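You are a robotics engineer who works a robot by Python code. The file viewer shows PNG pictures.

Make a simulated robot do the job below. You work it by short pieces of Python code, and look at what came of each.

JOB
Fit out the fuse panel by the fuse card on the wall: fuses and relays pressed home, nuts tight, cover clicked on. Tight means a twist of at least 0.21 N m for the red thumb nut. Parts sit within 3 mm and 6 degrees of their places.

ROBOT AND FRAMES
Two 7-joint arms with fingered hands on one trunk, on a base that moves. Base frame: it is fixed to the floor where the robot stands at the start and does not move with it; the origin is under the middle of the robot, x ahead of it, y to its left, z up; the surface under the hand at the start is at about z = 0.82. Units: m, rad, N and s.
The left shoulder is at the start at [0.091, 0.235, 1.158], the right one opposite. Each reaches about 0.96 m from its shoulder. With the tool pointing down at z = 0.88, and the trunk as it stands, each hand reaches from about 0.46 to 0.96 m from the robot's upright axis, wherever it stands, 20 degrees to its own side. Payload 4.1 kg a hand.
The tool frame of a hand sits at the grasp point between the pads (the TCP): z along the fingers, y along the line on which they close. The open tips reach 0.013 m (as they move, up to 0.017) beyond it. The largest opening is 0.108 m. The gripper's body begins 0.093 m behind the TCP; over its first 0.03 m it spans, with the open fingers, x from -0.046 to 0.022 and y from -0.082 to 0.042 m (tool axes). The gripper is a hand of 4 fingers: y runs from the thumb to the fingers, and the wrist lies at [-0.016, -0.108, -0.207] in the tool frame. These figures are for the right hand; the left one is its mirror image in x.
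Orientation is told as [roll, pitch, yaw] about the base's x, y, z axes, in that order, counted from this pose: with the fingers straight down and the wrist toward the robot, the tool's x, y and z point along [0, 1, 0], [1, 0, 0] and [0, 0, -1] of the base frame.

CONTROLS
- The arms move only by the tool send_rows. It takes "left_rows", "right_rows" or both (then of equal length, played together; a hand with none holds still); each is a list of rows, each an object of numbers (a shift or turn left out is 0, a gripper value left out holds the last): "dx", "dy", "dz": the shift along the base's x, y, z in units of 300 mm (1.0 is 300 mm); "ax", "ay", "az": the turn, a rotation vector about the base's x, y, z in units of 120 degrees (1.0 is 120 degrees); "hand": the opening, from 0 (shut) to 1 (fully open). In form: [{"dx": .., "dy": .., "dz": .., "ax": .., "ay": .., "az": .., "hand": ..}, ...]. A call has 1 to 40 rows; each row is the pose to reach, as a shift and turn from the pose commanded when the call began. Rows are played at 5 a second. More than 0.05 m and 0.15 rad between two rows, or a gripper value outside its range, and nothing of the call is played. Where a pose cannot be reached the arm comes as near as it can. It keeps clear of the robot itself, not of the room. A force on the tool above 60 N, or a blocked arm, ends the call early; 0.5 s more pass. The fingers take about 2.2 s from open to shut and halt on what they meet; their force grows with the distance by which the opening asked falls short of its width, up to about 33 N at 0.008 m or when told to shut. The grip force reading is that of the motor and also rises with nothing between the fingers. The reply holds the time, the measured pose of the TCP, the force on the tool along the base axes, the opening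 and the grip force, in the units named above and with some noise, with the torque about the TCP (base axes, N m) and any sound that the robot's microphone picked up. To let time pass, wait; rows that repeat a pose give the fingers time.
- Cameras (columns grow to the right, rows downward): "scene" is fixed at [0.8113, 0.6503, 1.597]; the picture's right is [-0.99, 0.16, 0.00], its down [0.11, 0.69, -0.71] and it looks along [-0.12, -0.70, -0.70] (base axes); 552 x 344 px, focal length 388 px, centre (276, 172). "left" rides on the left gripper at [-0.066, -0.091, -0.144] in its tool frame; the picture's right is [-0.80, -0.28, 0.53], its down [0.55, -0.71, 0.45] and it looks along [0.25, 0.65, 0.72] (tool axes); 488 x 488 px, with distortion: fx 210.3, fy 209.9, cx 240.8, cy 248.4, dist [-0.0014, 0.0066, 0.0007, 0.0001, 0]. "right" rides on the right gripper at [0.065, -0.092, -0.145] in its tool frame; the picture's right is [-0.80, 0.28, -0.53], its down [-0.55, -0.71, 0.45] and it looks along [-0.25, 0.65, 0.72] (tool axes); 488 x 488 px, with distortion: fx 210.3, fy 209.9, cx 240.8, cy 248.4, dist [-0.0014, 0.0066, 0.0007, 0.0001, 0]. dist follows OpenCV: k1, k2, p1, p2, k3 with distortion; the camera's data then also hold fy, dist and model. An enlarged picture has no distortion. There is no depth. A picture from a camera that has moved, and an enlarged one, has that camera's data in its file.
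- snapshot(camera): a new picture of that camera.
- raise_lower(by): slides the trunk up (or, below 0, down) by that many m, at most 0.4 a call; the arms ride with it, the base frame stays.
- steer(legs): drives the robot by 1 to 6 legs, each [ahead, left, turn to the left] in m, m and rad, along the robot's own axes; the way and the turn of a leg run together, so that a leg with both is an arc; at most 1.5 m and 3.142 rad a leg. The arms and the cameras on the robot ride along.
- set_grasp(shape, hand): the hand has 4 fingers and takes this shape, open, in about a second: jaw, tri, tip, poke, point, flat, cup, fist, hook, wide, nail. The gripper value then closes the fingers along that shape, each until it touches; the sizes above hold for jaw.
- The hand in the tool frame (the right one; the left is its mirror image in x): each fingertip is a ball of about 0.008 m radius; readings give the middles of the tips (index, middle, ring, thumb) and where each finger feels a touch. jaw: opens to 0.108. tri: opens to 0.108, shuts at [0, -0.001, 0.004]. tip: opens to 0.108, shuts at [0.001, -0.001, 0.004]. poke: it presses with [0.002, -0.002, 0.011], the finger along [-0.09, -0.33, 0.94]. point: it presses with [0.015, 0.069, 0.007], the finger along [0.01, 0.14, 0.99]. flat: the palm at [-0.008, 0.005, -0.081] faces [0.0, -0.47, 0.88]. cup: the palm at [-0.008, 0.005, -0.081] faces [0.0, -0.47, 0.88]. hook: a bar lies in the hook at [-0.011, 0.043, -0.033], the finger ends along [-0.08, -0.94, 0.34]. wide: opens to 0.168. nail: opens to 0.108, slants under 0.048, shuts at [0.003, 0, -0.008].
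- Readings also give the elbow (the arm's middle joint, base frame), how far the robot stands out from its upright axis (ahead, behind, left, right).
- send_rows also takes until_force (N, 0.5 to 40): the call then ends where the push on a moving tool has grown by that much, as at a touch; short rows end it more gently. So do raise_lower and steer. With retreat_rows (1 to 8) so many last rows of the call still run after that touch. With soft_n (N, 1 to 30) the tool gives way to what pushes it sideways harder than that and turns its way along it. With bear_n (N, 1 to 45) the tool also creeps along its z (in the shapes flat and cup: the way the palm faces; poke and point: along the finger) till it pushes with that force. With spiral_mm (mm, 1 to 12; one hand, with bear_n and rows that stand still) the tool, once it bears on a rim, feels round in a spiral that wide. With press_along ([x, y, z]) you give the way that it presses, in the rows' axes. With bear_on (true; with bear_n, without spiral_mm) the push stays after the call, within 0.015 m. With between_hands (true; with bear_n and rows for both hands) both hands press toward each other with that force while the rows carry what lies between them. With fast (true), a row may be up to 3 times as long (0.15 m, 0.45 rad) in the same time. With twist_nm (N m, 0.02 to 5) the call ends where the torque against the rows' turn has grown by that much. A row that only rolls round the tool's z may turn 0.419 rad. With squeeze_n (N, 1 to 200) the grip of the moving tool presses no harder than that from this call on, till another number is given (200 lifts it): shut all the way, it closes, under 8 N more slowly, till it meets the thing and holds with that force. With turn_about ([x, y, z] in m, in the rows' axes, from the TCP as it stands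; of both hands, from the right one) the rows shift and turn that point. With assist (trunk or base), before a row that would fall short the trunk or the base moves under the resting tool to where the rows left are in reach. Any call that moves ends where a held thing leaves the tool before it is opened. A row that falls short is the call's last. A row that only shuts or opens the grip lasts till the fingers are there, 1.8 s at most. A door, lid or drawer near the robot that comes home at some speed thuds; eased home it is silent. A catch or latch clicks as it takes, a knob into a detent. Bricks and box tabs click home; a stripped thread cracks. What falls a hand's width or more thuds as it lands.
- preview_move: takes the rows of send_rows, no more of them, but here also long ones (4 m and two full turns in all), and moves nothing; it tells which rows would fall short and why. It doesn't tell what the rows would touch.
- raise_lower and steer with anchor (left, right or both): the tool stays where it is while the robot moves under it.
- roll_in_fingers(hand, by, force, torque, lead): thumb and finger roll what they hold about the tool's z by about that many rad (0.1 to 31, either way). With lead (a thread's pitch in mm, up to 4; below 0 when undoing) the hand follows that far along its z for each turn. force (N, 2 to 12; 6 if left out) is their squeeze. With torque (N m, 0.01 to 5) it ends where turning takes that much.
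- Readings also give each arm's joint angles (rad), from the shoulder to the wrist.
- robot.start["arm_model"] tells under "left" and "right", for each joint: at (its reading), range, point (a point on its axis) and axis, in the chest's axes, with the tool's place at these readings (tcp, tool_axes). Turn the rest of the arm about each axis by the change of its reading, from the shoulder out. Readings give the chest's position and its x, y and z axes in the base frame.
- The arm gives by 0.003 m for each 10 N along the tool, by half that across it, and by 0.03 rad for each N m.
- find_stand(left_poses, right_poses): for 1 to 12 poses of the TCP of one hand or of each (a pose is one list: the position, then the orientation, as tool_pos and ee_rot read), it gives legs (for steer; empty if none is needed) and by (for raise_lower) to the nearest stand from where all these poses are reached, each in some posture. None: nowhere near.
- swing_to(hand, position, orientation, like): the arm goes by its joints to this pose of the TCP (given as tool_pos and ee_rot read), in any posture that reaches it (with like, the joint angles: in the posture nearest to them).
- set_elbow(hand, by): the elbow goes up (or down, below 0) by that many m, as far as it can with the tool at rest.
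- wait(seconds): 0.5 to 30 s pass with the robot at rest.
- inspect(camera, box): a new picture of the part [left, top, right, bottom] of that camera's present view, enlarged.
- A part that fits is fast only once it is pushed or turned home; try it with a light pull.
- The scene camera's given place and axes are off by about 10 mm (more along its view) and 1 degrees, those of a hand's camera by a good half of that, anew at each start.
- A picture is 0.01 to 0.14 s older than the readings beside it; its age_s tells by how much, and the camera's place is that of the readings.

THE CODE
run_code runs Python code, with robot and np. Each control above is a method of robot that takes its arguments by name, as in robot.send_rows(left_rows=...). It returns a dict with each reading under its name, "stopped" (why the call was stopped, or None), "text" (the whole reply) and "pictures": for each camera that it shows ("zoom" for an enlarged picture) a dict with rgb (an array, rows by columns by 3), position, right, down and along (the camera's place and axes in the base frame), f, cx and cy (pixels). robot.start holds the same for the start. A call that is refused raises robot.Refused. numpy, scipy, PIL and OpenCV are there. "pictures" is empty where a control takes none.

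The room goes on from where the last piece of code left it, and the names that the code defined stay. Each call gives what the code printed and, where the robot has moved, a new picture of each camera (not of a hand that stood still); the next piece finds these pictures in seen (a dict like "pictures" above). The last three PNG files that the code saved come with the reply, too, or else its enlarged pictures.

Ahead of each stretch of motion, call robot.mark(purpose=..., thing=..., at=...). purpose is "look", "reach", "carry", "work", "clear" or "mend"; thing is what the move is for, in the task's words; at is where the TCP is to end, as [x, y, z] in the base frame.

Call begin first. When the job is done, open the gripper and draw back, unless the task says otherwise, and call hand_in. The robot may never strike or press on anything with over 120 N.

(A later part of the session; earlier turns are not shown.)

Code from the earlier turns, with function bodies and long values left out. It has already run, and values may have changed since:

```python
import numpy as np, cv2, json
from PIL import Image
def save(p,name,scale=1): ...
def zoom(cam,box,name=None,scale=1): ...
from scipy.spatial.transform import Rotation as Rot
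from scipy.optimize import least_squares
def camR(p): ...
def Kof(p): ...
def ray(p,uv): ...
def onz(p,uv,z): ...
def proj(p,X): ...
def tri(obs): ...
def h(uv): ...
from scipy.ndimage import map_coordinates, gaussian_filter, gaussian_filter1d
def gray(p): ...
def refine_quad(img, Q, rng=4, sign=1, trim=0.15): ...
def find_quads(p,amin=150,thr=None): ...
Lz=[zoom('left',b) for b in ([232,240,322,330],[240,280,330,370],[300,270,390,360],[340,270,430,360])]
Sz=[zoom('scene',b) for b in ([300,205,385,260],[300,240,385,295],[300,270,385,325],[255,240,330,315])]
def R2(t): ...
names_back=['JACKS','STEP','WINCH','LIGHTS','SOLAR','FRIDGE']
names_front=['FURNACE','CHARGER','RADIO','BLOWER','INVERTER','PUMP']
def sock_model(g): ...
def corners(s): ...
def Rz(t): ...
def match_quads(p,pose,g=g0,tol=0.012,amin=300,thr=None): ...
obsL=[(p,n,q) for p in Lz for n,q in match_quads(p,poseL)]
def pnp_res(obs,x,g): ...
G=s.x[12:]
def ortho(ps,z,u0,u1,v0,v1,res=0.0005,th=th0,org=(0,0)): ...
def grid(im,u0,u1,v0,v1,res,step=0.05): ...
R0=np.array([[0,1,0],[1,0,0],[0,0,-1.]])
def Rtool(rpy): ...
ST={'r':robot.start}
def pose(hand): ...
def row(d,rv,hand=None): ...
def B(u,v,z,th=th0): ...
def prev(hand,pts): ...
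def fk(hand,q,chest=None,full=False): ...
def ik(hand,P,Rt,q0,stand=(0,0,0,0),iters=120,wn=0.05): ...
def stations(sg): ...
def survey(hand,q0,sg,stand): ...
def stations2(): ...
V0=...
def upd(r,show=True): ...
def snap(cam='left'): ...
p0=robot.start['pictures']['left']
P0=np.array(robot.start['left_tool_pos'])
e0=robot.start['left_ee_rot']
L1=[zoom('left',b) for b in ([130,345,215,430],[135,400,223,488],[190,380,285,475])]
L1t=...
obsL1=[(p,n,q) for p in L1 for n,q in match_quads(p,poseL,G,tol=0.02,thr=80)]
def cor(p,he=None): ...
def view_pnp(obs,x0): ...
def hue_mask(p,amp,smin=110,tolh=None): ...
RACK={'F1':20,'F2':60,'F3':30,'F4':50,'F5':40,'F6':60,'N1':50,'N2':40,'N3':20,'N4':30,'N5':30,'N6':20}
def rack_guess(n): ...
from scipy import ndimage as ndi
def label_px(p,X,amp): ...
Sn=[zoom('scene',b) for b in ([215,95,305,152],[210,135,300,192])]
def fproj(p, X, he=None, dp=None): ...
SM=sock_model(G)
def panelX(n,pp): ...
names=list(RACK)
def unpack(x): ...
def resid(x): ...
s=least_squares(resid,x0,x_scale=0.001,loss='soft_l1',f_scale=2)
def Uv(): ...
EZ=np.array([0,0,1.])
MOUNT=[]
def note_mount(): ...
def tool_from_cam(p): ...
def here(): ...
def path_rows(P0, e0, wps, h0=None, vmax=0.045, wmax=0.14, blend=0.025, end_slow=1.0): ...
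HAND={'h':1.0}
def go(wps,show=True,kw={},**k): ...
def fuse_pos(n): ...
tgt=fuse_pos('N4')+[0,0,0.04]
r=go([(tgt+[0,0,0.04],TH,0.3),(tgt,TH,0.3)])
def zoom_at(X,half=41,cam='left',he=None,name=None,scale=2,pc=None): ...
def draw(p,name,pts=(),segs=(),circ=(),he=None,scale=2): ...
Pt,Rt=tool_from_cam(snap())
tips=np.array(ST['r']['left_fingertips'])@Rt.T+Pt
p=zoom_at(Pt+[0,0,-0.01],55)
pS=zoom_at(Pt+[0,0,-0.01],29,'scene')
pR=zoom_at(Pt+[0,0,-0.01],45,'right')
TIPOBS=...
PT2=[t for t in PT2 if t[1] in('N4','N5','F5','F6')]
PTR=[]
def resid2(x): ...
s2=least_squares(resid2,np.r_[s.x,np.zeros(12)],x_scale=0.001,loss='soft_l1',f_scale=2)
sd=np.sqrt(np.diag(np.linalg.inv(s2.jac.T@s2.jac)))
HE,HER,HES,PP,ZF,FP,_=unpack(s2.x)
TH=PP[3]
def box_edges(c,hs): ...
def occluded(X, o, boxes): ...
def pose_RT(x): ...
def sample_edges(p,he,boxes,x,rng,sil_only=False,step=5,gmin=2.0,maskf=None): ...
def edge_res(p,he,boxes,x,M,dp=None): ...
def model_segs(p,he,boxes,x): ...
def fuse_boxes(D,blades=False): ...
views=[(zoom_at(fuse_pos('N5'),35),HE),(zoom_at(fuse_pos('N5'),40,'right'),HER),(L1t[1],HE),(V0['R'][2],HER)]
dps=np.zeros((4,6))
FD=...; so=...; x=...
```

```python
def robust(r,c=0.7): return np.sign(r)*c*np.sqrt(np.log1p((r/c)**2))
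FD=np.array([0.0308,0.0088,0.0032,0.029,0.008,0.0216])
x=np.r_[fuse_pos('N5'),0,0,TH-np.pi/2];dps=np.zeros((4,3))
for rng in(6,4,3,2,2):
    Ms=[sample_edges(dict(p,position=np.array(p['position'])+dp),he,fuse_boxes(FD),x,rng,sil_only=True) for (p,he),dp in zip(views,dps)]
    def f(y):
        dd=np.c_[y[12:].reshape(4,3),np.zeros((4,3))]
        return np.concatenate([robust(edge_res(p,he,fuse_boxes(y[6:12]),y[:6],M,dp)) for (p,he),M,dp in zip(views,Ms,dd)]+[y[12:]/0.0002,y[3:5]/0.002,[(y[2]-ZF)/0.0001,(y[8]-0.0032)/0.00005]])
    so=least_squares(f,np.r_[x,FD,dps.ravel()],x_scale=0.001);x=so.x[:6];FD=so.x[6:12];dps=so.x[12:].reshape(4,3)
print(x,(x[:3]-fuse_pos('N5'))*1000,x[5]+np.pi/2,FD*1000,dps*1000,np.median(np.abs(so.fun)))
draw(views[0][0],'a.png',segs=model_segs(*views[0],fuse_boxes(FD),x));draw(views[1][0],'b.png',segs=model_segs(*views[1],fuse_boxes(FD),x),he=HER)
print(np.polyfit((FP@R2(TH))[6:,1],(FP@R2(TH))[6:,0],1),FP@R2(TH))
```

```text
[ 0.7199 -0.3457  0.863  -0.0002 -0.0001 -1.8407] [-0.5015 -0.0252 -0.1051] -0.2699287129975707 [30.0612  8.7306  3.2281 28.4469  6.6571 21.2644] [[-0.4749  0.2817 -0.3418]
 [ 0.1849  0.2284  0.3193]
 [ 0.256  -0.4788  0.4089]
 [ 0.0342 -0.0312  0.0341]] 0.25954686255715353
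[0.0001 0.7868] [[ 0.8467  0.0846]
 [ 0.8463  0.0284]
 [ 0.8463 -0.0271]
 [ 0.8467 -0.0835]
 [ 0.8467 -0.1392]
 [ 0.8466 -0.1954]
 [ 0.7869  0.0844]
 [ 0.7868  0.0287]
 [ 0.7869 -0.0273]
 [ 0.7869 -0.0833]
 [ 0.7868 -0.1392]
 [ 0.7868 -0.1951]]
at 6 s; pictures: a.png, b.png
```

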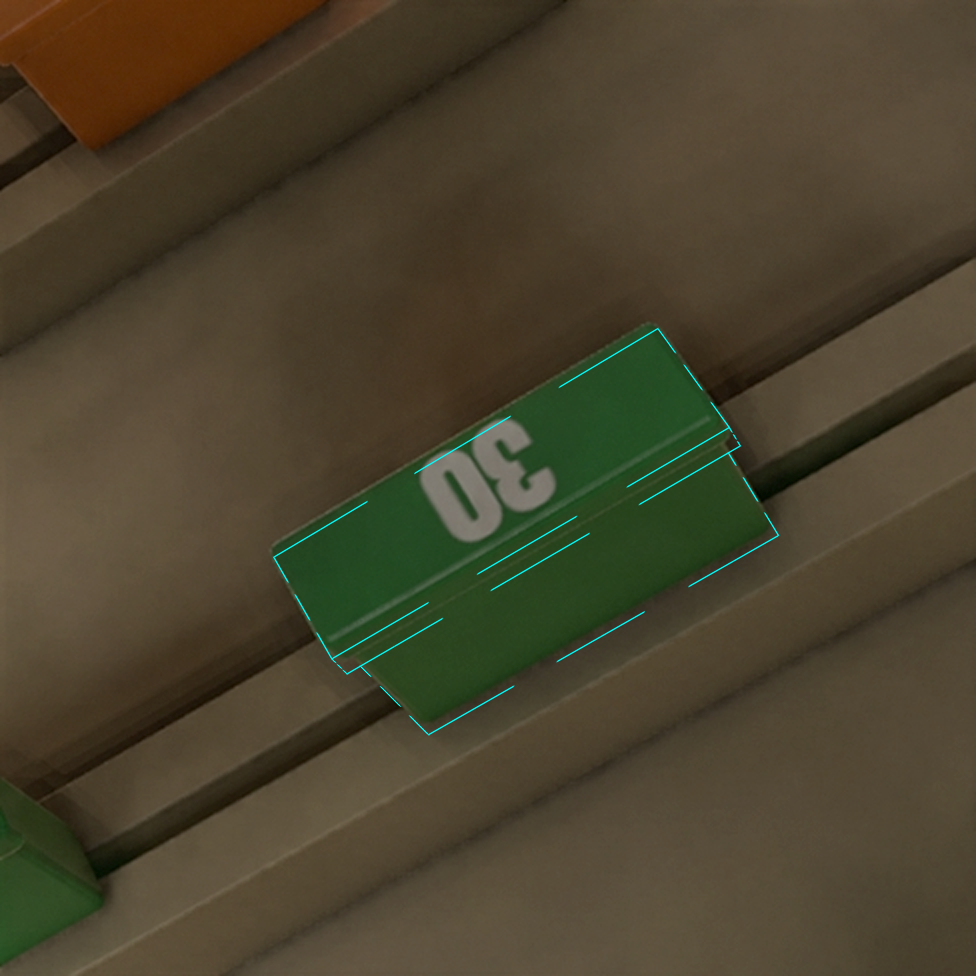

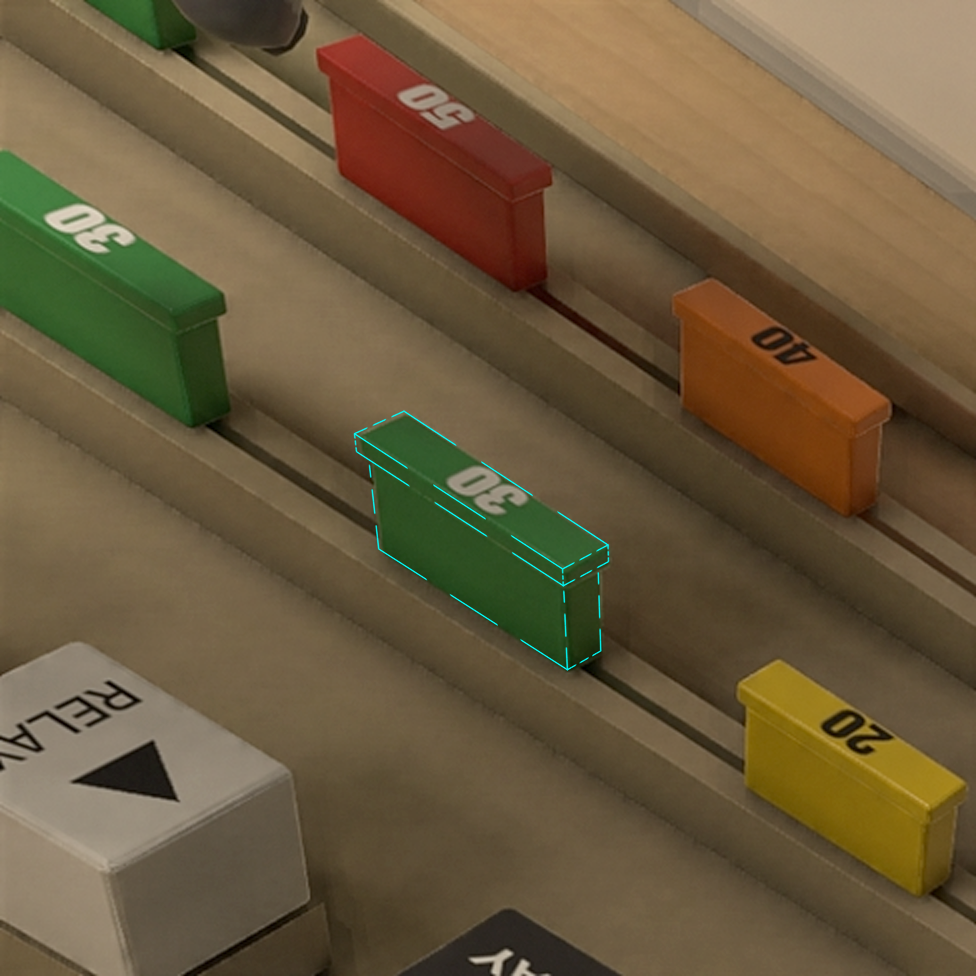

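```python
U,V=Uv()
def grip(hv,n=1,show=True,**kw):
    HAND['h']=hv
    r=upd(robot.send_rows(left_rows=[dict(hand=hv)]*n,**kw),show);note_mount();return r
gp=fuse_pos('N4')-0.0006*V+0.0003*U+[0,0,-0.004]
r=go([(gp,TH,0.2)],vmax=0.025)
r=grip(0.0)
print(r['text'])
Pt,Rt=tool_from_cam(snap());tips=np.array(r['left_fingertips'])@Rt.T+Pt
p=zoom_at(Pt+[0,0,-0.01],41);draw(p,'a.png',segs=model_segs(p,HE,fuse_boxes(FD),np.r_[fuse_pos('N4'),0,0,TH-np.pi/2]))
pR=zoom_at(Pt+[0,0,-0.01],41,'right');draw(pR,'b.png',segs=model_segs(pR,HER,fuse_boxes(FD),np.r_[fuse_pos('N4'),0,0,TH-np.pi/2]),he=HER)
```

```text
t 7.4 stop: None | pos [ 0.7359 -0.2923  0.8587] rot [ 0.    -0.002 -0.273] F [-0.3, -0.4, 0.7] M [0.0, -0.02, 0.03] w 0.0214 g 0.0
  rows 5 err mm [ 0.49  0.71 -0.41] rot [-0.0002 -0.002  -0.0016]
t 9.1 stop: None | pos [ 0.7361 -0.2917  0.8587] rot [ 0.    -0.004 -0.271] F [2.4, -0.3, 0.7] M [-0.03, -0.06, -0.05] w 0.0025 g 33.3
t: 9.1
left_tool_pos: [0.7361, -0.2917, 0.8587]
left_ee_rot: [0.0, -0.004, -0.271]
left_ft_force: [2.4, -0.3, 0.7]
left_mean force: [0.81, -0.4, 0.2]
left_moment: [-0.03, -0.06, -0.05]
left_gripper_width: 0.0025
left_grip_force: 33.3
left_shape: tri
left_fingertips: [[-0.0098, 0.009, 0.004], [0.0077, 0.0076, 0.004], [0.0272, -0.0072, -0.0654], [-0.0016, -0.009, 0.0021]]
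left_touch: [[-0.0093, 0.0043, 0.0035], [0.0079, 0.0037, 0.0035], -, [-0.0011, -0.0038, 0.001]]
left_joint angles: [1.187, 0.55, -1.183, 1.47, 0.686, -1.269, 1.229]
left_elbow: [0.4908, 0.0661, 1.0516]
right_tool_pos: [0.4407, -0.5978, 1.0752]
right_ee_rot: [0.001, 0.002, -0.277]
right_ft_force: [0.0, -0.1, -0.8]
right_mean force: [-0.25, -0.09, -0.04]
right_moment: [-0.02, -0.01, -0.02]
right_gripper_width: 0.1076
right_grip_force: 0.1
right_shape: jaw
right_fingertips: [[0.0089, 0.0617, 0.0044], [-0.0105, 0.0622, 0.0039], [-0.0275, 0.0615, -0.0005], [-0.0075, -0.0605, 0.0012]]
right_joint angles: [0.969, 1.326, -0.419, 1.915, -1.876, 1.559, -2.435]
right_elbow: [0.08, -0.761, 1.1604]
left joints allow a turn about the tool's z of: [1.571, -1.396]
trunk travel left (down, up): [-0.65, 0.29]
robot x, y, heading: [-0.0326, -0.1345, -0.276]
stands out: [0.834, 0.289, 0.407, 0.652]
chest position: [-0.026, -0.1388, 1.1449]
chest axes: [[0.9614, -0.2751, -0.0049], [0.2751, 0.9614, 0.0012], [0.0044, -0.0025, 1.0]]
at 9 s; pictures: scene, left, a.png, b.png
```

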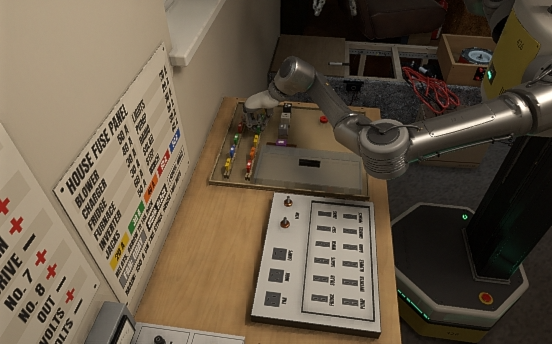

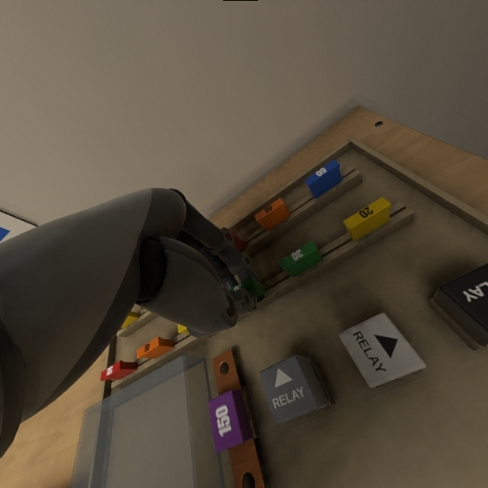

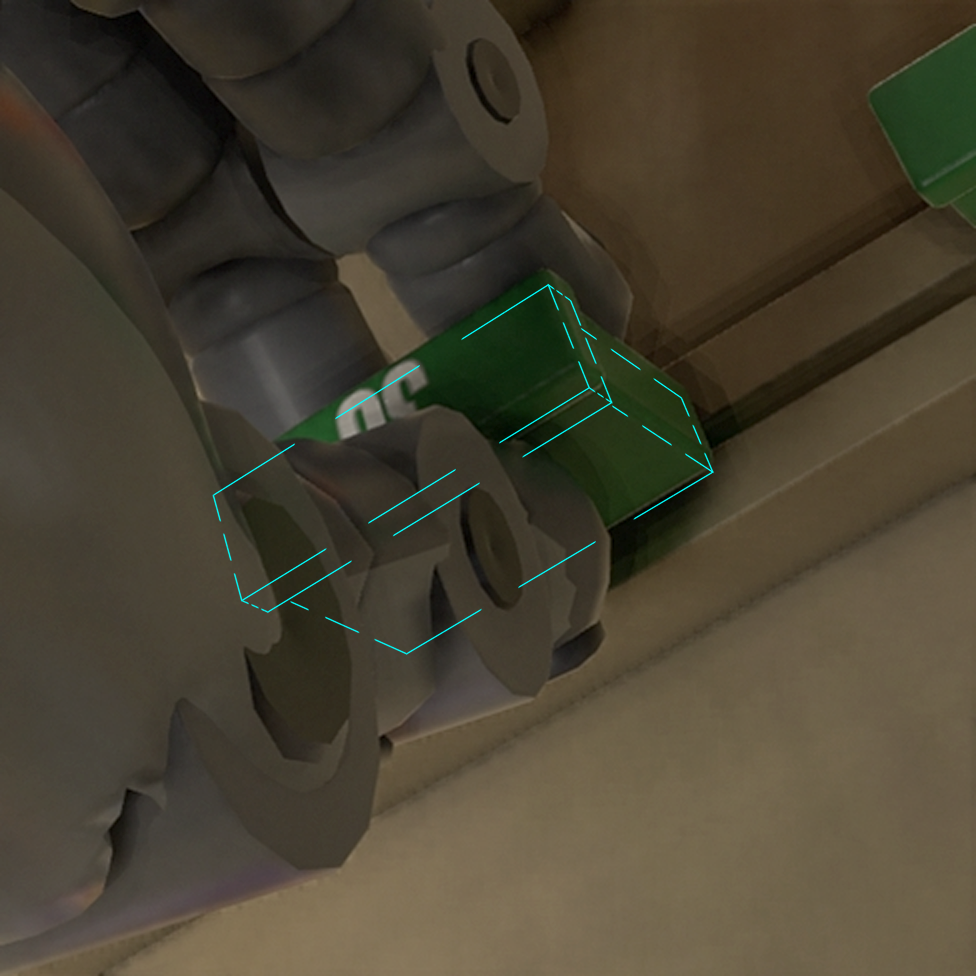

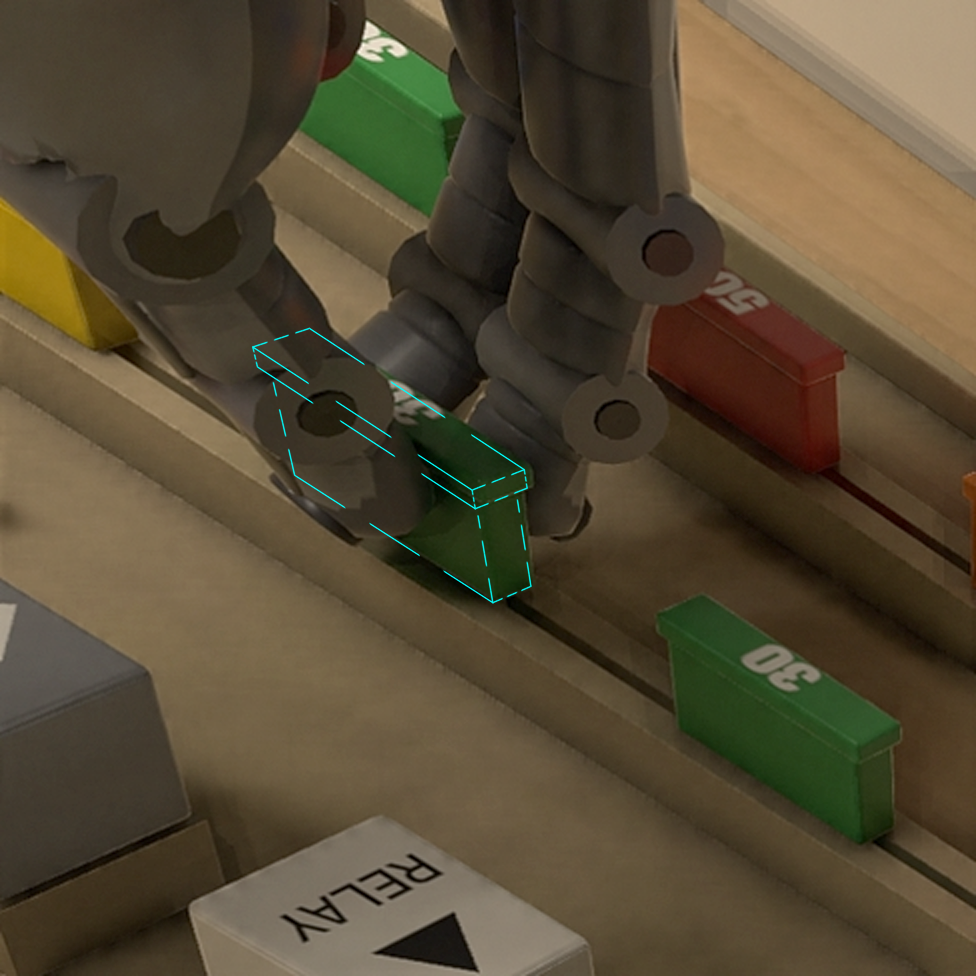

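```python
def sock_pos(n): return np.array([SM[n][0],SM[n][1],0])*PP[4]@Rz(PP[3]).T+PP[:3]
S=sock_pos('FRIDGE');P,e=here()
robot.mark(purpose='carry',thing='30 A fuse to FRIDGE',at=[float(a) for a in S+[0,0,0.018]])
wps=[(P+[0,0,0.035],TH,None),(P+[0,0,0.075]+0.05*V-0.03*U,TH-0.1,None),(S+[0,0,0.08]-0.02*V,TH-np.pi/2,None),(S+[0,0,0.040],TH-np.pi/2,None)]
print(robot.preview_move(left_rows=path_rows(P,e,wps))['text'][:200])
r=go(wps)
print(r['left_fingertips'],r.get('left_touch'))
Pt,Rt=tool_from_cam(snap())
p=zoom_at(Pt+[0,0,-0.018],41,name='a.png')
pS=zoom_at(Pt+[0,0,-0.02],29,'scene',name='b.png')
```

```text
every row is in reach
left fingertips at the last pose, as now bent (base frame): [[0.658, 0.277, 0.888], [0.674, 0.273, 0.888], [0.697, 0.283, 0.958], [0.67, 0.292, 0.89]]
t 13.9 stop: None | pos [0.6688 0.2835 0.8932] rot [-0.006  0.006 -1.841] F [0.0, 1.0, -0.1] M [0.03, 0.01, 0.01] w 0.0028 g 33.3
  rows 18 err mm [-1.47  0.88  0.66] rot [-0.0044  0.0052  0.0025]
[[-0.0086, 0.007, 0.004], [0.0093, 0.0082, 0.0037], [0.0291, -0.0048, -0.0705], [-0.0016, -0.009, 0.0021]] [[-0.01, 0.0041, 0.003], [0.0091, 0.0031, 0.003], None, [-0.0006, -0.0044, 0.0023]]
at 14 s; pictures: scene, left, a.png, b.png
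```

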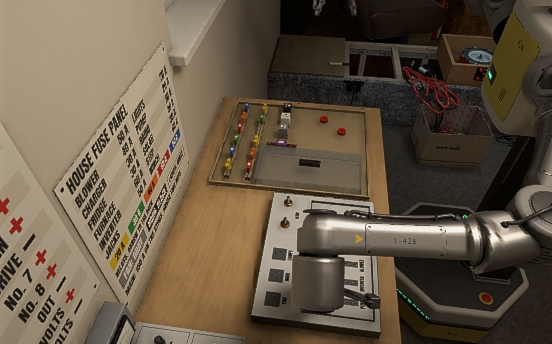

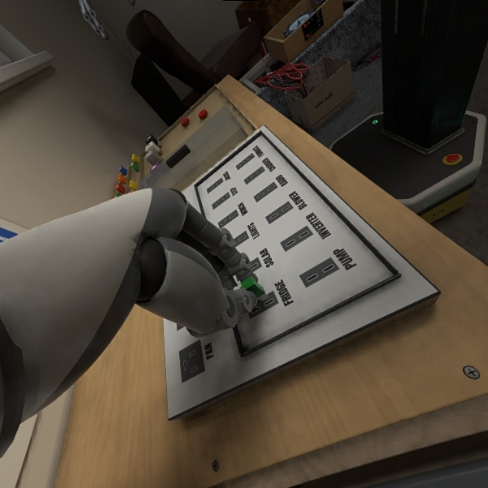

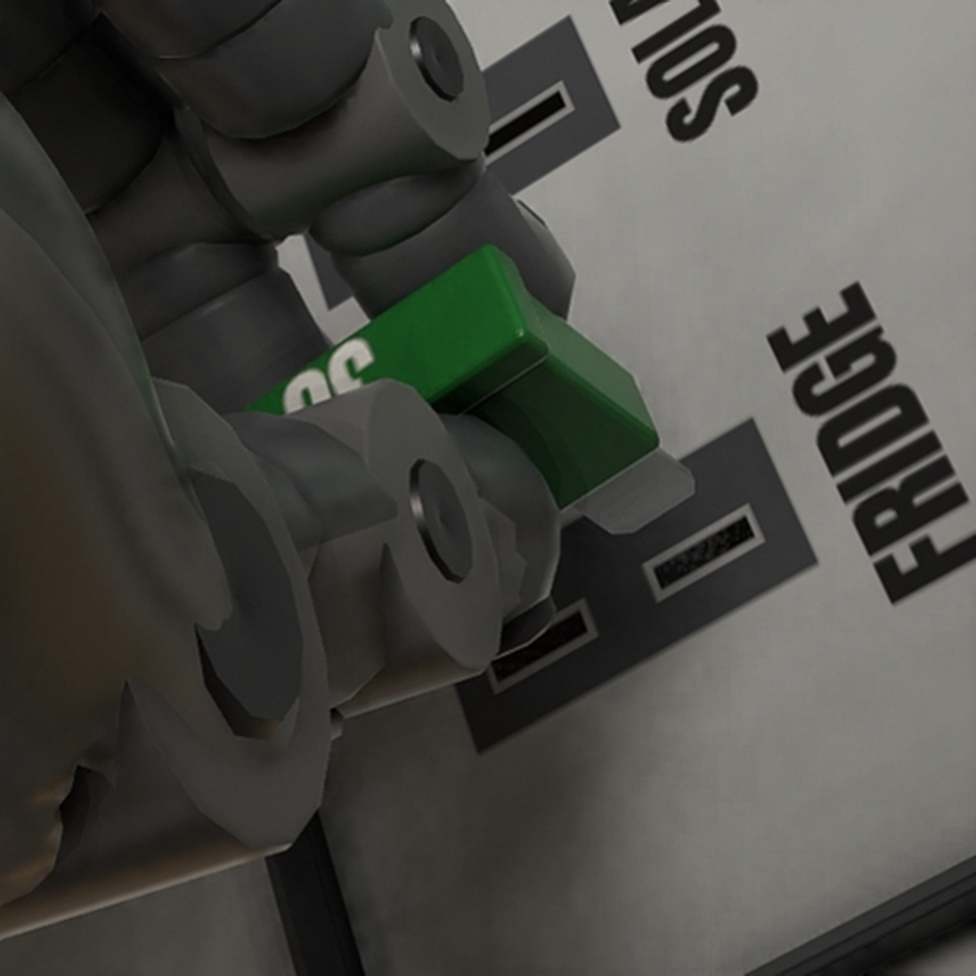

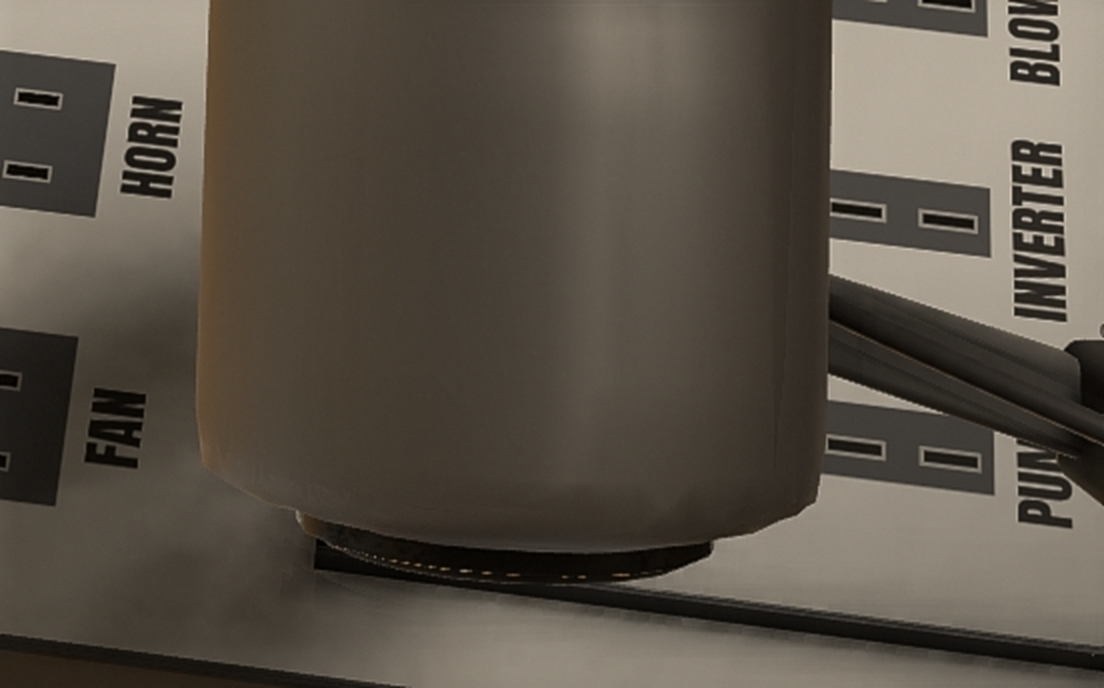

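```python
def find_socks(ns,half=41):
    pc=snap();obs=[];pose_=np.r_[PP[:3],PP[3]];done=set()
    for n in ns:
        if n in done:continue
        p=zoom_at(sock_pos(n),half,pc=pc);g=gray(p)
        Gs=G*np.array([PP[4]]*7)
        for m in SM:
            if m in done or m not in ns:continue
            q=fproj(p,panelX(m,PP),HE)
            if q.min()<12 or q.max()>475:continue
            try:q2=refine_quad(g,q,8);q3=refine_quad(g,q2,3)
            except Exception as ex:continue
            X=(onz(cor(p),q3,PP[2])-panelX(m,PP));dev=np.abs(X-X.mean(0)).max()
            if dev<0.0004:obs.append((p,m,q3));done.add(m)
    return obs
obs3=find_socks(['PUMP','INVERTER','BLOWER','RADIO','CHARGER','FURNACE','FAN','JACKS','STEP'])
for p,n,q in obs3:print(n,((onz(cor(p),q,PP[2])-panelX(n,PP)).mean(0)@Rz(TH)*1000))
VIEWS=[obsL,obsL1,obs3]
def calib(x0=None):
    nv=len(VIEWS)
    def f(x):
        r=[resid2(x[:72])];hl,pp=x[:6],x[18:23]
        for ob,dp in zip(VIEWS[2:],x[72:].reshape(-1,6)):
            for p,n,q in ob:r.append((fproj(p,panelX(n,pp),hl,dp)-q).ravel()/0.4)
            r.append(dp/np.r_[[0.0004]*3,[0.001]*3])
        return np.concatenate(r)
    x0=np.r_[x0,np.zeros(72+6*(nv-2)-len(x0))]
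    return least_squares(f,x0,x_scale=0.001,loss='soft_l1',f_scale=2)
s3=calib(s2.x);sd=np.sqrt(np.diag(np.linalg.inv(s3.jac.T@s3.jac)))
for a,b in zip(unpack(s3.x),unpack(sd)):print(np.round(a,4) if np.size(a)!=24 else '','+-',np.round(b,4) if np.size(b)<7 else np.round(np.max(b),4))
print(np.round(s3.fun[-6-8*len(obs3):],1))
```

```text
BLOWER [-0.4125  2.2969  0.    ]
CHARGER [-0.3901  2.7652  0.    ]
RADIO [-0.3981  2.5043  0.    ]
JACKS [-0.5954  3.0553  0.    ]
FURNACE [-0.3876  3.1558  0.    ]
STEP [-0.5509  2.6576  0.    ]
[-0.0028 -0.0013  0.0003 -0.0092  0.006  -0.0016] +- [0.0004 0.0004 0.0006 0.0008 0.0008 0.0009]
[-0.001   0.0013  0.0022  0.0046  0.0067  0.0076] +- [0.0013 0.0014 0.0008 0.003  0.003  0.0012]
[-0.0019 -0.0019 -0.0143 -0.0015 -0.0175 -0.0181] +- [0.0008 0.0006 0.001  0.0004 0.0008 0.0007]
[ 0.61    0.1836  0.8521 -0.2725  1.0113] +- [0.0004 0.0003 0.0005 0.0009 0.0009]
0.8628 +- 0.0005
 +- 0.0005
[[ 0.      0.0004  0.      0.0002  0.0002  0.    ]
 [ 0.0001 -0.0004  0.0003  0.0005  0.0004  0.0001]
 [-0.0005  0.     -0.0003 -0.      0.0007  0.    ]
 [ 0.      0.     -0.     -0.0001 -0.      0.0001]
 [ 0.0001 -0.0002  0.     -0.0011  0.0008 -0.0002]] +- 0.001
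[ 0.1  0.2 -0.1 -0.2 -0.3 -0.1  0.   0.2  0.1  0.3 -0.2  0.  -0.1 -0.1  0.1  0.2 -0.   0.2 -0.   0.1  0.   0.   0.   0.   0.  -0.5  0.1 -0.   0.
 -0.  -0.2 -0.5 -0.4 -0.4 -0.2  0.  -0.2 -0.  -0.5 -0.5  0.5  0.4  0.3 -0.   0.4 -0.1  0.6  0.3  0.1 -0.6  0.  -1.1  0.8 -0.2]
at 14 s; pictures: 140_zoom.png, 141_zoom.png, 142_zoom.png
```

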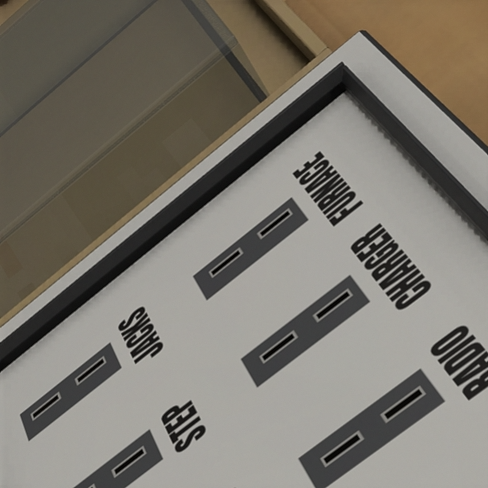

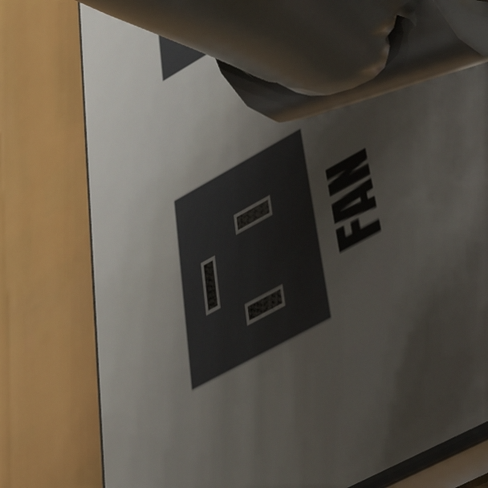

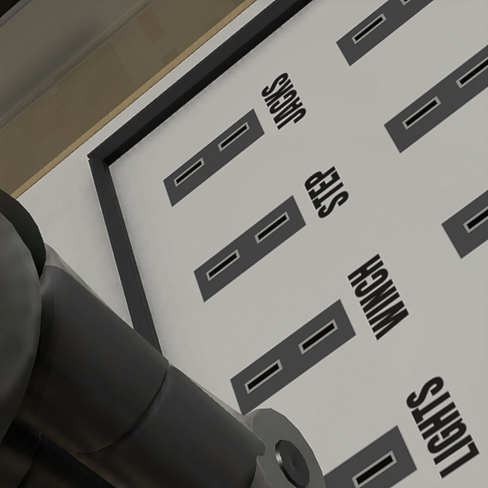

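```python
HE,HER,HES,PP,ZF,FP,_=unpack(s3.x);TH=PP[3];U,V=Uv()
def tweak(p,dp):
    q={k:v for k,v in p.items() if k!='_R'};R=Rot.from_rotvec(dp[3:]).as_matrix()@camR(p)
    q['position']=np.array(p['position'])+dp[:3];q['right'],q['down'],q['along']=R.T;return q
def fimg(p):
    if '_f' not in p:p['_f']=gaussian_filter(np.array(p['rgb'],float),(0.7,0.7,0))
    return p['_f']
def samp(img,P): return np.stack([map_coordinates(img[...,k],[P[...,1],P[...,0]],order=1,mode='nearest') for k in range(3)],-1)
def sock_edges(p,dp,rng,he=None):
    he=HE if he is None else he
    img=fimg(p);H,W=img.shape[:2];out=[];ds=np.arange(-rng-3,rng+3.01,0.5)
    for n in SM:
        C=panelX(n,PP)
        if ((C-p['position'])@np.array(p['along'])).min()<0.02:continue
        q=fproj(p,C,he,dp);c=q.mean(0)
        if q[:,0].max()<0 or q[:,1].max()<0 or q[:,0].min()>W or q[:,1].min()>H:continue
        for i in range(4):
            a,b=C[i],C[(i+1)%4];L=np.linalg.norm(q[(i+1)%4]-q[i]);tt=(q[(i+1)%4]-q[i])/L;nn=np.array([tt[1],-tt[0]])
            if nn@(q[i]-c)<0:nn=-nn
            X=a+np.linspace(0.1,0.9,int(np.clip(L/7,3,14)))[:,None]*(b-a);Up=fproj(p,X,he,dp)
            v=samp(img,Up[:,None]+ds[None,:,None]*nn);lum=v.mean(2);g=gaussian_filter1d(np.log(lum+8),1.2,axis=1,order=1,mode='nearest')
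            g2=gaussian_filter1d(lum,1.2,axis=1,order=1,mode='nearest')
            for j in range(len(X)):
                if not(rng+4<Up[j,0]<W-rng-5 and rng+4<Up[j,1]<H-rng-5):continue
                k=6+int(np.argmax(g2[j,6:-6]));vi,vo=v[j,k-5],v[j,k+5]
                if not(1.6<vo.mean()/max(vi.mean(),1)<3.6) or np.ptp(vi)>0.3*vi.mean()+4 or np.ptp(vo)>0.3*vo.mean():continue
                den=g2[j,k-1]-2*g2[j,k]+g2[j,k+1]
                if den>=0 or g2[j,k]<max(g2[j,k-1],g2[j,k+1]):continue
                m=Up[j]+(ds[k]+0.25*(g2[j,k-1]-g2[j,k+1])/den)*nn;out.append((*X[j],*nn,*m))
    return np.array(out).reshape(-1,7)
def locate(ps,show=True):
    dp=np.zeros(6)
    for rng in(8,4,2):
        Ms=[sock_edges(p,dp,rng) for p in ps]
        raw=lambda dp:np.concatenate([((fproj(p,M[:,:3],HE,dp)-M[:,5:7])*M[:,3:5]).sum(1) for p,M in zip(ps,Ms) if len(M)]+[np.zeros(1)])
        f=lambda dp:np.r_[robust(raw(dp),rng/4),dp/np.r_[[0.0006]*3,[0.0015]*3]]
        dp=least_squares(f,dp,x_scale=0.001).x
    rr=raw(dp)
    if show:print('  locate: n',[len(M) for M in Ms],'med res %.2f'%np.median(np.abs(rr)),'dp',np.round(dp*1000,2))
    return dp
def panel_zooms():
    pc=snap();Pt,Rt=tool_from_cam(pc)
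    return [zoom_at(Pt+[0,0,-0.018],41,pc=pc),zoom('left',[240,170,350,280]),zoom('left',[270,225,380,335]),zoom('left',[200,125,310,235]),zoom('left',[160,310,270,420])]
ps=panel_zooms();dp=locate(ps);p=tweak(ps[0],dp)
# slot geometry
for uv in ([[653,571],[743,515],[753,537],[663,592]],[[642,568],[747,503],[767,539],[660,603]]):
    X=(onz(cor(p),h(uv),PP[2])-sock_pos('FRIDGE'))@Rz(TH)*1000;print(np.round(X[:,:2],2).tolist())
Pt,Rt=tool_from_cam(p);print('tool',(Pt-sock_pos('FRIDGE'))@Rz(TH)*1000)
FDb=np.r_[FD,0.0082,0.008,0.012]
x=np.r_[Pt+[0,0,0.004],0,0,TH+np.pi]
def huef(amp):
    def mf(p,m,n,inner):
        if '_m%d'%amp not in p:p['_m%d'%amp]=hue_mask(p,amp)
        a=(m-3*n).round().astype(int);return p['_m%d'%amp][a[1],a[0]]
    return mf
bx=fuse_boxes(FDb,True);x0=x.copy()
for rng in(12,8,5,3,2):
    M=sample_edges(p,HE,bx[:2],x,rng,sil_only=True,maskf=huef(30),step=4)
    f=lambda y:np.r_[robust(edge_res(p,HE,bx,y,M),rng/4),(y-x0)/np.array([0.002,0.002,0.0003,0.03,0.03,0.03])]
    x=least_squares(f,x,x_scale=0.001).x
print(len(M),(x[:3]-Pt)@Rz(TH)*1000,x[3:]-x0[3:])
draw(p,'a.png',segs=model_segs(p,HE,bx,x)+[(c[i],c[i-1]) for c in [panelX('FRIDGE',PP),panelX('SOLAR',PP)] for i in range(4)])
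```

```text
locate: n [56, 200, 96, 250, 76] med res 0.07 dp [ 0.01 -0.3  -0.26 -1.41  0.9  -0.02]
[[-4.2, 0.91], [-13.24, 0.56], [-13.26, 2.65], [-4.31, 2.93]]
[[-3.4, 0.19], [-13.96, -0.17], [-14.28, 3.39], [-3.71, 3.63]]
tool [-1.7958 -1.0594 40.846 ]
45 [ 1.3363 -0.1254  4.0021] [-0.0033 -0.0098  0.0362]
at 14 s; pictures: a.png
```

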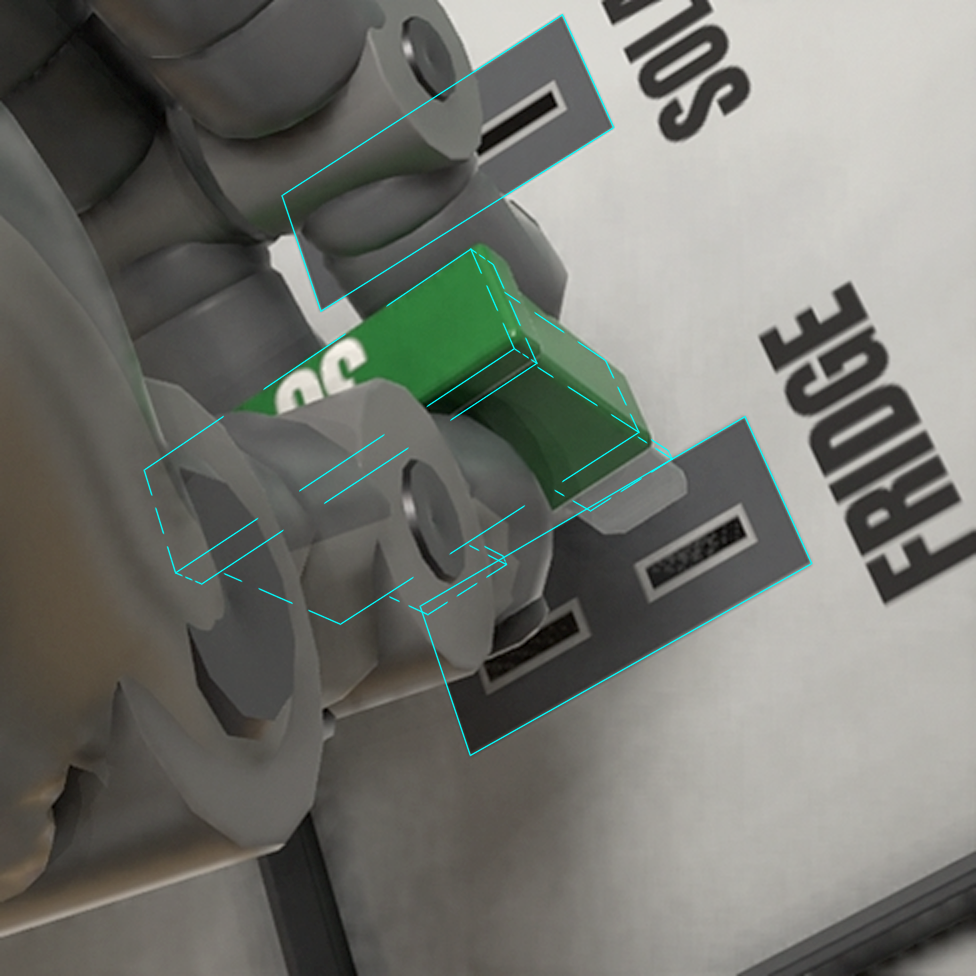

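```python
def slot_center(p,he,X,su,sv):
    # centroid of the dark core inside the bright rim, on a rectified patch
    res=0.0001;us=np.arange(-su-0.003,su+0.003,res);vs=np.arange(-sv-0.003,sv+0.003,res)
    UU,VV=np.meshgrid(us,vs,indexing='ij');Xs=X+UU.reshape(-1,1)*U+VV.reshape(-1,1)*V
    uv=fproj(p,Xs,he);H,W=p['rgb'].shape[:2]
    if uv.min()<1 or uv[:,0].max()>W-2 or uv[:,1].max()>H-2:return None
    im=map_coordinates(gray(p),[uv[:,1],uv[:,0]],order=3).reshape(UU.shape).astype(np.float32)
    tu=np.arange(-su-0.0012,su+0.0012+1e-9,res);tv=np.arange(-sv-0.0012,sv+0.0012+1e-9,res);TU,TV=np.meshgrid(tu,tv,indexing='ij')
    T=np.full(TU.shape,0.4);T[(abs(TU)<su+0.0007)&(abs(TV)<sv+0.0007)]=1;T[(abs(TU)<su)&(abs(TV)<sv)]=0.1
    T=gaussian_filter(T,2.5).astype(np.float32);c=cv2.matchTemplate(im,T,cv2.TM_CCOEFF_NORMED);i,j=np.unravel_index(c.argmax(),c.shape)
    if c[i,j]<0.75 or i in(0,c.shape[0]-1) or j in(0,c.shape[1]-1):return None
    di=0.5*(c[i-1,j]-c[i+1,j])/(c[i-1,j]-2*c[i,j]+c[i+1,j]);dj=0.5*(c[i,j-1]-c[i,j+1])/(c[i,j-1]-2*c[i,j]+c[i,j+1])
    return X+(us[0]+(i+di)*res-tu[0])*U+(vs[0]+(j+dj)*res-tv[0])*V
dpsAll=unpack(s3.x)[6]
dp0=locate(Lz);dp1=locate(L1)
sets=[([tweak(q,dp0) for q in Lz],HE),([tweak(q,dp1) for q in L1],HE),([tweak(q,dp) for q in ps],HE),(Sz,HES)]
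SL={}
for n in names_back+names_front:
    line=n.ljust(9)
    for zs,he in sets:
        o=[]
        for sg in(-1,1):
            c=[slot_center(q,he,sock_pos(n)+sg*0.0083*U+SM[n][1]*0.011*V,0.0045,0.001) for q in zs];c=[a for a in c if a is not None]
            o.append((np.mean(c,0)-sock_pos(n))@Rz(TH)*1000 if c else np.full(3,np.nan))
        o=np.array(o);SL.setdefault(n,[]).append(o);line+=' | u %5.2f half %4.2f v %5.2f'%(o[:,0].mean(),(o[1,0]-o[0,0])/2,np.nanmean(o[:,1]) if np.isfinite(o).any() else np.nan)
    print(line)
```

```text
locate: n [228, 238, 253, 187] med res 0.05 dp [ 0.01  0.38  0.02  0.23  0.24 -0.01]
  locate: n [211, 290, 224] med res 0.05 dp [ 0.08 -0.3   0.41  0.1   0.23  0.14]
JACKS     | u  0.12 half 8.27 v -1.37 | u  0.08 half 8.26 v -1.19 | u  0.14 half 8.26 v -1.77 | u  0.03 half 8.29 v -1.57
STEP      | u  0.11 half 8.26 v -0.79 | u  0.08 half 8.26 v -0.61 | u  0.15 half 8.26 v -1.16 | u  0.05 half 8.24 v -1.01
WINCH     | u  0.12 half 8.25 v -0.20 | u  0.09 half 8.26 v -0.04 | u  0.14 half 8.26 v -0.55 | u  0.03 half 8.26 v -0.46
LIGHTS    | u  0.13 half 8.25 v  0.37 | u  0.10 half 8.25 v  0.52 | u   nan half  nan v   nan | u  0.01 half 8.27 v  0.12
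SOLAR     | u  0.12 half 8.25 v  0.94 | u  0.11 half 8.26 v  1.08 | u   nan half  nan v  0.68 | u  0.02 half 8.25 v  0.71
FRIDGE    | u  0.12 half 8.25 v  1.49 | u  0.11 half 8.26 v  1.65 | u   nan half  nan v  1.27 | u  0.03 half 8.25 v  1.29
FURNACE   | u -0.92 half 8.26 v -1.38 | u -0.97 half 8.26 v -1.16 | u -0.91 half 8.26 v -1.83 | u -0.94 half 8.25 v -1.64
CHARGER   | u -0.91 half 8.26 v -0.79 | u -0.96 half 8.26 v -0.57 | u -0.92 half 8.26 v -1.22 | u -0.95 half 8.21 v -1.05
RADIO     | u -0.90 half 8.26 v -0.21 | u -0.95 half 8.26 v  0.00 | u -0.94 half 8.26 v -0.60 | u -0.98 half 8.25 v -0.49
BLOWER    | u -0.90 half 8.26 v  0.38 | u -0.93 half 8.26 v  0.56 | u -0.94 half 8.26 v  0.02 | u -0.96 half 8.23 v  0.11
INVERTER  | u -0.90 half 8.26 v  0.96 | u   nan half  nan v  1.14 | u -0.95 half 8.26 v  0.65 | u -0.99 half 8.23 v  0.69
PUMP      | u   nan half  nan v  1.51 | u   nan half  nan v  1.72 | u -0.95 half 8.27 v  1.28 | u -0.97 half 8.24 v  1.27
at 14 s; pictures: none, as the robot has not moved
```

```python
_res2=resid2
def resid2(x): return np.r_[_res2(x),(x[22]-1.0096)/0.0002]
VIEWS[2]=obs3+[(q,n,refine_quad(gray(q),fproj(q,panelX(n,PP),HE,dp),3)) for q,n in((ps[2],'PUMP'),(ps[1],'INVERTER'))]
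s3=calib(s3.x);HE,HER,HES,PP,ZF,FP,dd_=unpack(s3.x);TH=PP[3];U,V=Uv();print(HE,PP,ZF,dd_)
def slot_pos(n):
    if n in names_back: return PP[:3]+(0.032-0.00046)*U+(names_back.index(n)-2.5)*0.046*V
    return PP[:3]+(-0.032-0.00046)*U+(names_front.index(n)-2.5)*0.046*V
def inner(boxes,rs): return [(c,np.maximum(np.array(hs)-r,1e-5)) for (c,hs),r in zip(boxes,rs)]
def rsample(p,he,boxes,rs,x,rng,step=5,gmin=1.5,maskf=None,occ_extra=(),use=None):
    R,t=pose_RT(x);pc_=cor(p,he);o=R.T@(pc_['position']-t);out=[];img=fimg(p);H,W=img.shape[:2];ib=inner(boxes,rs)
    for bi,(c,hs) in enumerate(ib):
        if use is not None and bi not in use:continue
        for ei,(a,b,n1,n2) in enumerate(box_edges(c,hs)):
            if (n1@(o-a)>0)==(n2@(o-a)>0):continue
            uv=fproj(p,np.array([a,b])@R.T+t,he);L=np.linalg.norm(uv[1]-uv[0])
            if L<5:continue
            ts=np.linspace(0.1,0.9,max(2,int(L/step)));X=a+ts[:,None]*(b-a)
            m3=np.cross(b-a,o-a);m3/=np.linalg.norm(m3)
            if m3@(n1+n2)<0:m3=-m3
            Xo=X+rs[bi]*m3
            ok=~occluded(Xo+0.0003*m3,o,[bb for j,bb in enumerate(boxes) if j!=bi]+list(occ_extra))
            tt=(uv[1]-uv[0])/L;n=np.array([tt[1],-tt[0]]);Up=fproj(p,Xo@R.T+t,he)
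            if n@(fproj(p,R@(Xo[0]+0.001*m3)+t,he)[0]-Up[0])<0:n=-n
            ds=np.arange(-rng-2,rng+2.01,0.5)
            ok&=(Up[:,0]>rng+7)&(Up[:,1]>rng+7)&(Up[:,0]<W-rng-8)&(Up[:,1]<H-rng-8)
            Pp=Up[:,None,:]+ds[None,:,None]*n
            v=np.mean([samp(img,Pp+j*tt) for j in(-1.5,0,1.5)],0)
            g=np.linalg.norm(gaussian_filter1d(v,1.2,axis=1,order=1,mode='nearest'),axis=2)*2
            for i in np.nonzero(ok)[0]:
                pk=[k for k in range(3,len(ds)-3) if g[i,k]>=gmin and g[i,k]>=g[i,k-1] and g[i,k]>g[i,k+1]]
                pk.sort(key=lambda k:-g[i,k]*np.exp(-0.5*(ds[k]/(rng*0.8))**2))
                for kk in pk:
                    m=Up[i]+(ds[kk]+0.25*(g[i,kk-1]-g[i,kk+1])/(g[i,kk-1]-2*g[i,kk]+g[i,kk+1]))*n
                    if maskf is None or maskf(p,m,n,bi):
                        out.append((bi,ei,ts[i],*n,*m,0,*m3));break
    return np.array(out).reshape(-1,11)
def rres(p,he,boxes,rs,x,M,dp=None):
    if len(M)==0:return np.zeros(0)
    R,t=pose_RT(x);E=np.array([[(e[0],e[1]) for e in box_edges(*b)] for b in inner(boxes,rs)]);bi=M[:,0].astype(int)
    ab=E[bi,M[:,1].astype(int)];X=ab[:,0]+M[:,2:3]*(ab[:,1]-ab[:,0])+np.array(rs)[bi][:,None]*M[:,8:11]
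    return ((fproj(p,X@R.T+t,he,dp)-M[:,5:7])*M[:,3:5]).sum(1)
def huef(amp):
    def mf(p,m,n,bi):
        key='_m%d'%amp
        if key not in p:p[key]=ndi.binary_closing(hue_mask(p,amp),iterations=1)
        a=(m-2.5*n).round().astype(int);b=(m+2.5*n).round().astype(int)
        if bi>1:return not p[key][a[1],a[0]] and not p[key][b[1],b[0]]
        return p[key][a[1],a[0]] and not p[key][b[1],b[0]]
    return mf
vw=[(views[0][0],HE),(views[1][0],HER),(L1t[1],HE),(V0['R'][2],HER),(Sn[0],HES)]
FD=np.array([0.0305,0.0089,0.0032,0.029,0.008,0.0216]);rr=0.0007
xs=np.array([np.r_[fuse_pos('N5'),0,0,TH-np.pi/2]]*len(vw))
for rng in(6,4,3,2,2):
    Ms=[rsample(p_,he,fuse_boxes(FD),[rr,rr],x_,rng,maskf=huef(30),step=3) for (p_,he),x_ in zip(vw,xs)]
    def f(y):
        ox=y[7:].reshape(-1,3)
        return np.concatenate([robust(rres(p_,he,fuse_boxes(y[:6]),[y[6]]*2,np.r_[fuse_pos('N5')+o_,0,0,TH-np.pi/2],M)) for (p_,he),M,o_ in zip(vw,Ms,ox)]+[y[7:]/0.0004,[(y[2]-0.0032)/0.0002,(y[6]-0.0007)/0.0003]])
    so=least_squares(f,np.r_[FD,rr,(xs[:,:3]-fuse_pos('N5')).ravel()],x_scale=0.001);FD=so.x[:6];rr=so.x[6];xs[:,:3]=fuse_pos('N5')+so.x[7:].reshape(-1,3)
print(FD*1000,rr*1000,so.x[7:].reshape(-1,3)*1000,[len(M) for M in Ms],np.median(np.abs(so.fun)))
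```

```text
[-0.0028 -0.0012  0.001  -0.0092  0.006  -0.0017] [ 0.6103  0.1833  0.8521 -0.2726  1.0097] 0.8627174250301411 [[-0.     -0.     -0.0001  0.      0.0003 -0.    ]
 [ 0.0001 -0.0003  0.0002  0.0005  0.0004  0.0001]
 [-0.0006  0.0002 -0.0003  0.0001  0.0007  0.0001]
 [ 0.0001  0.0001 -0.      0.0001 -0.0001  0.0003]
 [ 0.0002 -0.0005  0.0001 -0.0014  0.0007 -0.0001]]
[30.4574  8.9167  3.2219 28.5707  6.6486 22.2818] 0.8011172455461225 [[ 0.4609 -0.1985  0.3669]
 [-0.2137 -0.3785 -0.3653]
 [-0.15    0.1442 -0.1971]
 [-0.1438 -0.1346 -0.0921]
 [ 0.5807  0.1218 -0.2449]] [197, 86, 69, 67, 31] 0.0944606739682529
at 14 s; pictures: none, as the robot has not moved
```

```python
FDb=np.r_[FD,0.00825,0.008,0.0122];RS=[rr,rr,0.0002,0.0002]
dp=locate(ps);p=tweak(ps[0],dp);Pt,Rt=tool_from_cam(p)
def fit_part(p,bx,RS,x0,sig,maskf,rngs=(12,8,5,3,2),use1=None,xi=None):
    x=x0.copy() if xi is None else xi.copy()
    for i,rng in enumerate(rngs):
        M=rsample(p,HE,bx,RS,x,rng,maskf=maskf,step=3,use=use1 if i<2 else None)
        f=lambda y:np.r_[robust(rres(p,HE,bx,RS,y,M),max(0.5,rng/4))*0.6,(y-x0)/sig]
        so=least_squares(f,x,x_scale=0.001);x=so.x
    return x,M,so
x0=np.r_[Pt+[0,0,0.004],0,0,TH+np.pi]
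for zs in (0.0003,0.003):
    bx=fuse_boxes(FDb,True)
    x,M,so=fit_part(p,bx[:2],RS[:2],x0,np.array([0.002,0.002,zs,0.05,0.05,0.05]),huef(30))
    print(len(M),(x[:3]-Pt)@Rz(TH)*1000,x[3:]-x0[3:],np.median(np.abs(so.fun)),np.sqrt(np.diag(np.linalg.inv(so.jac.T@so.jac)))*1000)
    draw(p,'a.png' if zs<0.001 else 'b.png',segs=model_segs(p,HE,bx,x))
```

```text
locate: n [56, 200, 96, 250, 76] med res 0.07 dp [ 0.16 -0.54 -0.02 -1.41  0.8  -0.05]
57 [ 1.3588 -0.5179  4.0138] [-0.0044 -0.0026  0.0405] 0.08446121566602115 [ 0.0964  0.2466  0.2972 37.6278 28.3141 19.7274]
59 [ 1.1224 -0.0463  4.7779] [-0.011   0.0082  0.0465] 0.09440149708701806 [ 0.2963  1.302   1.8312 42.0689 13.5541 12.9487]
at 14 s; pictures: a.png, b.png
```

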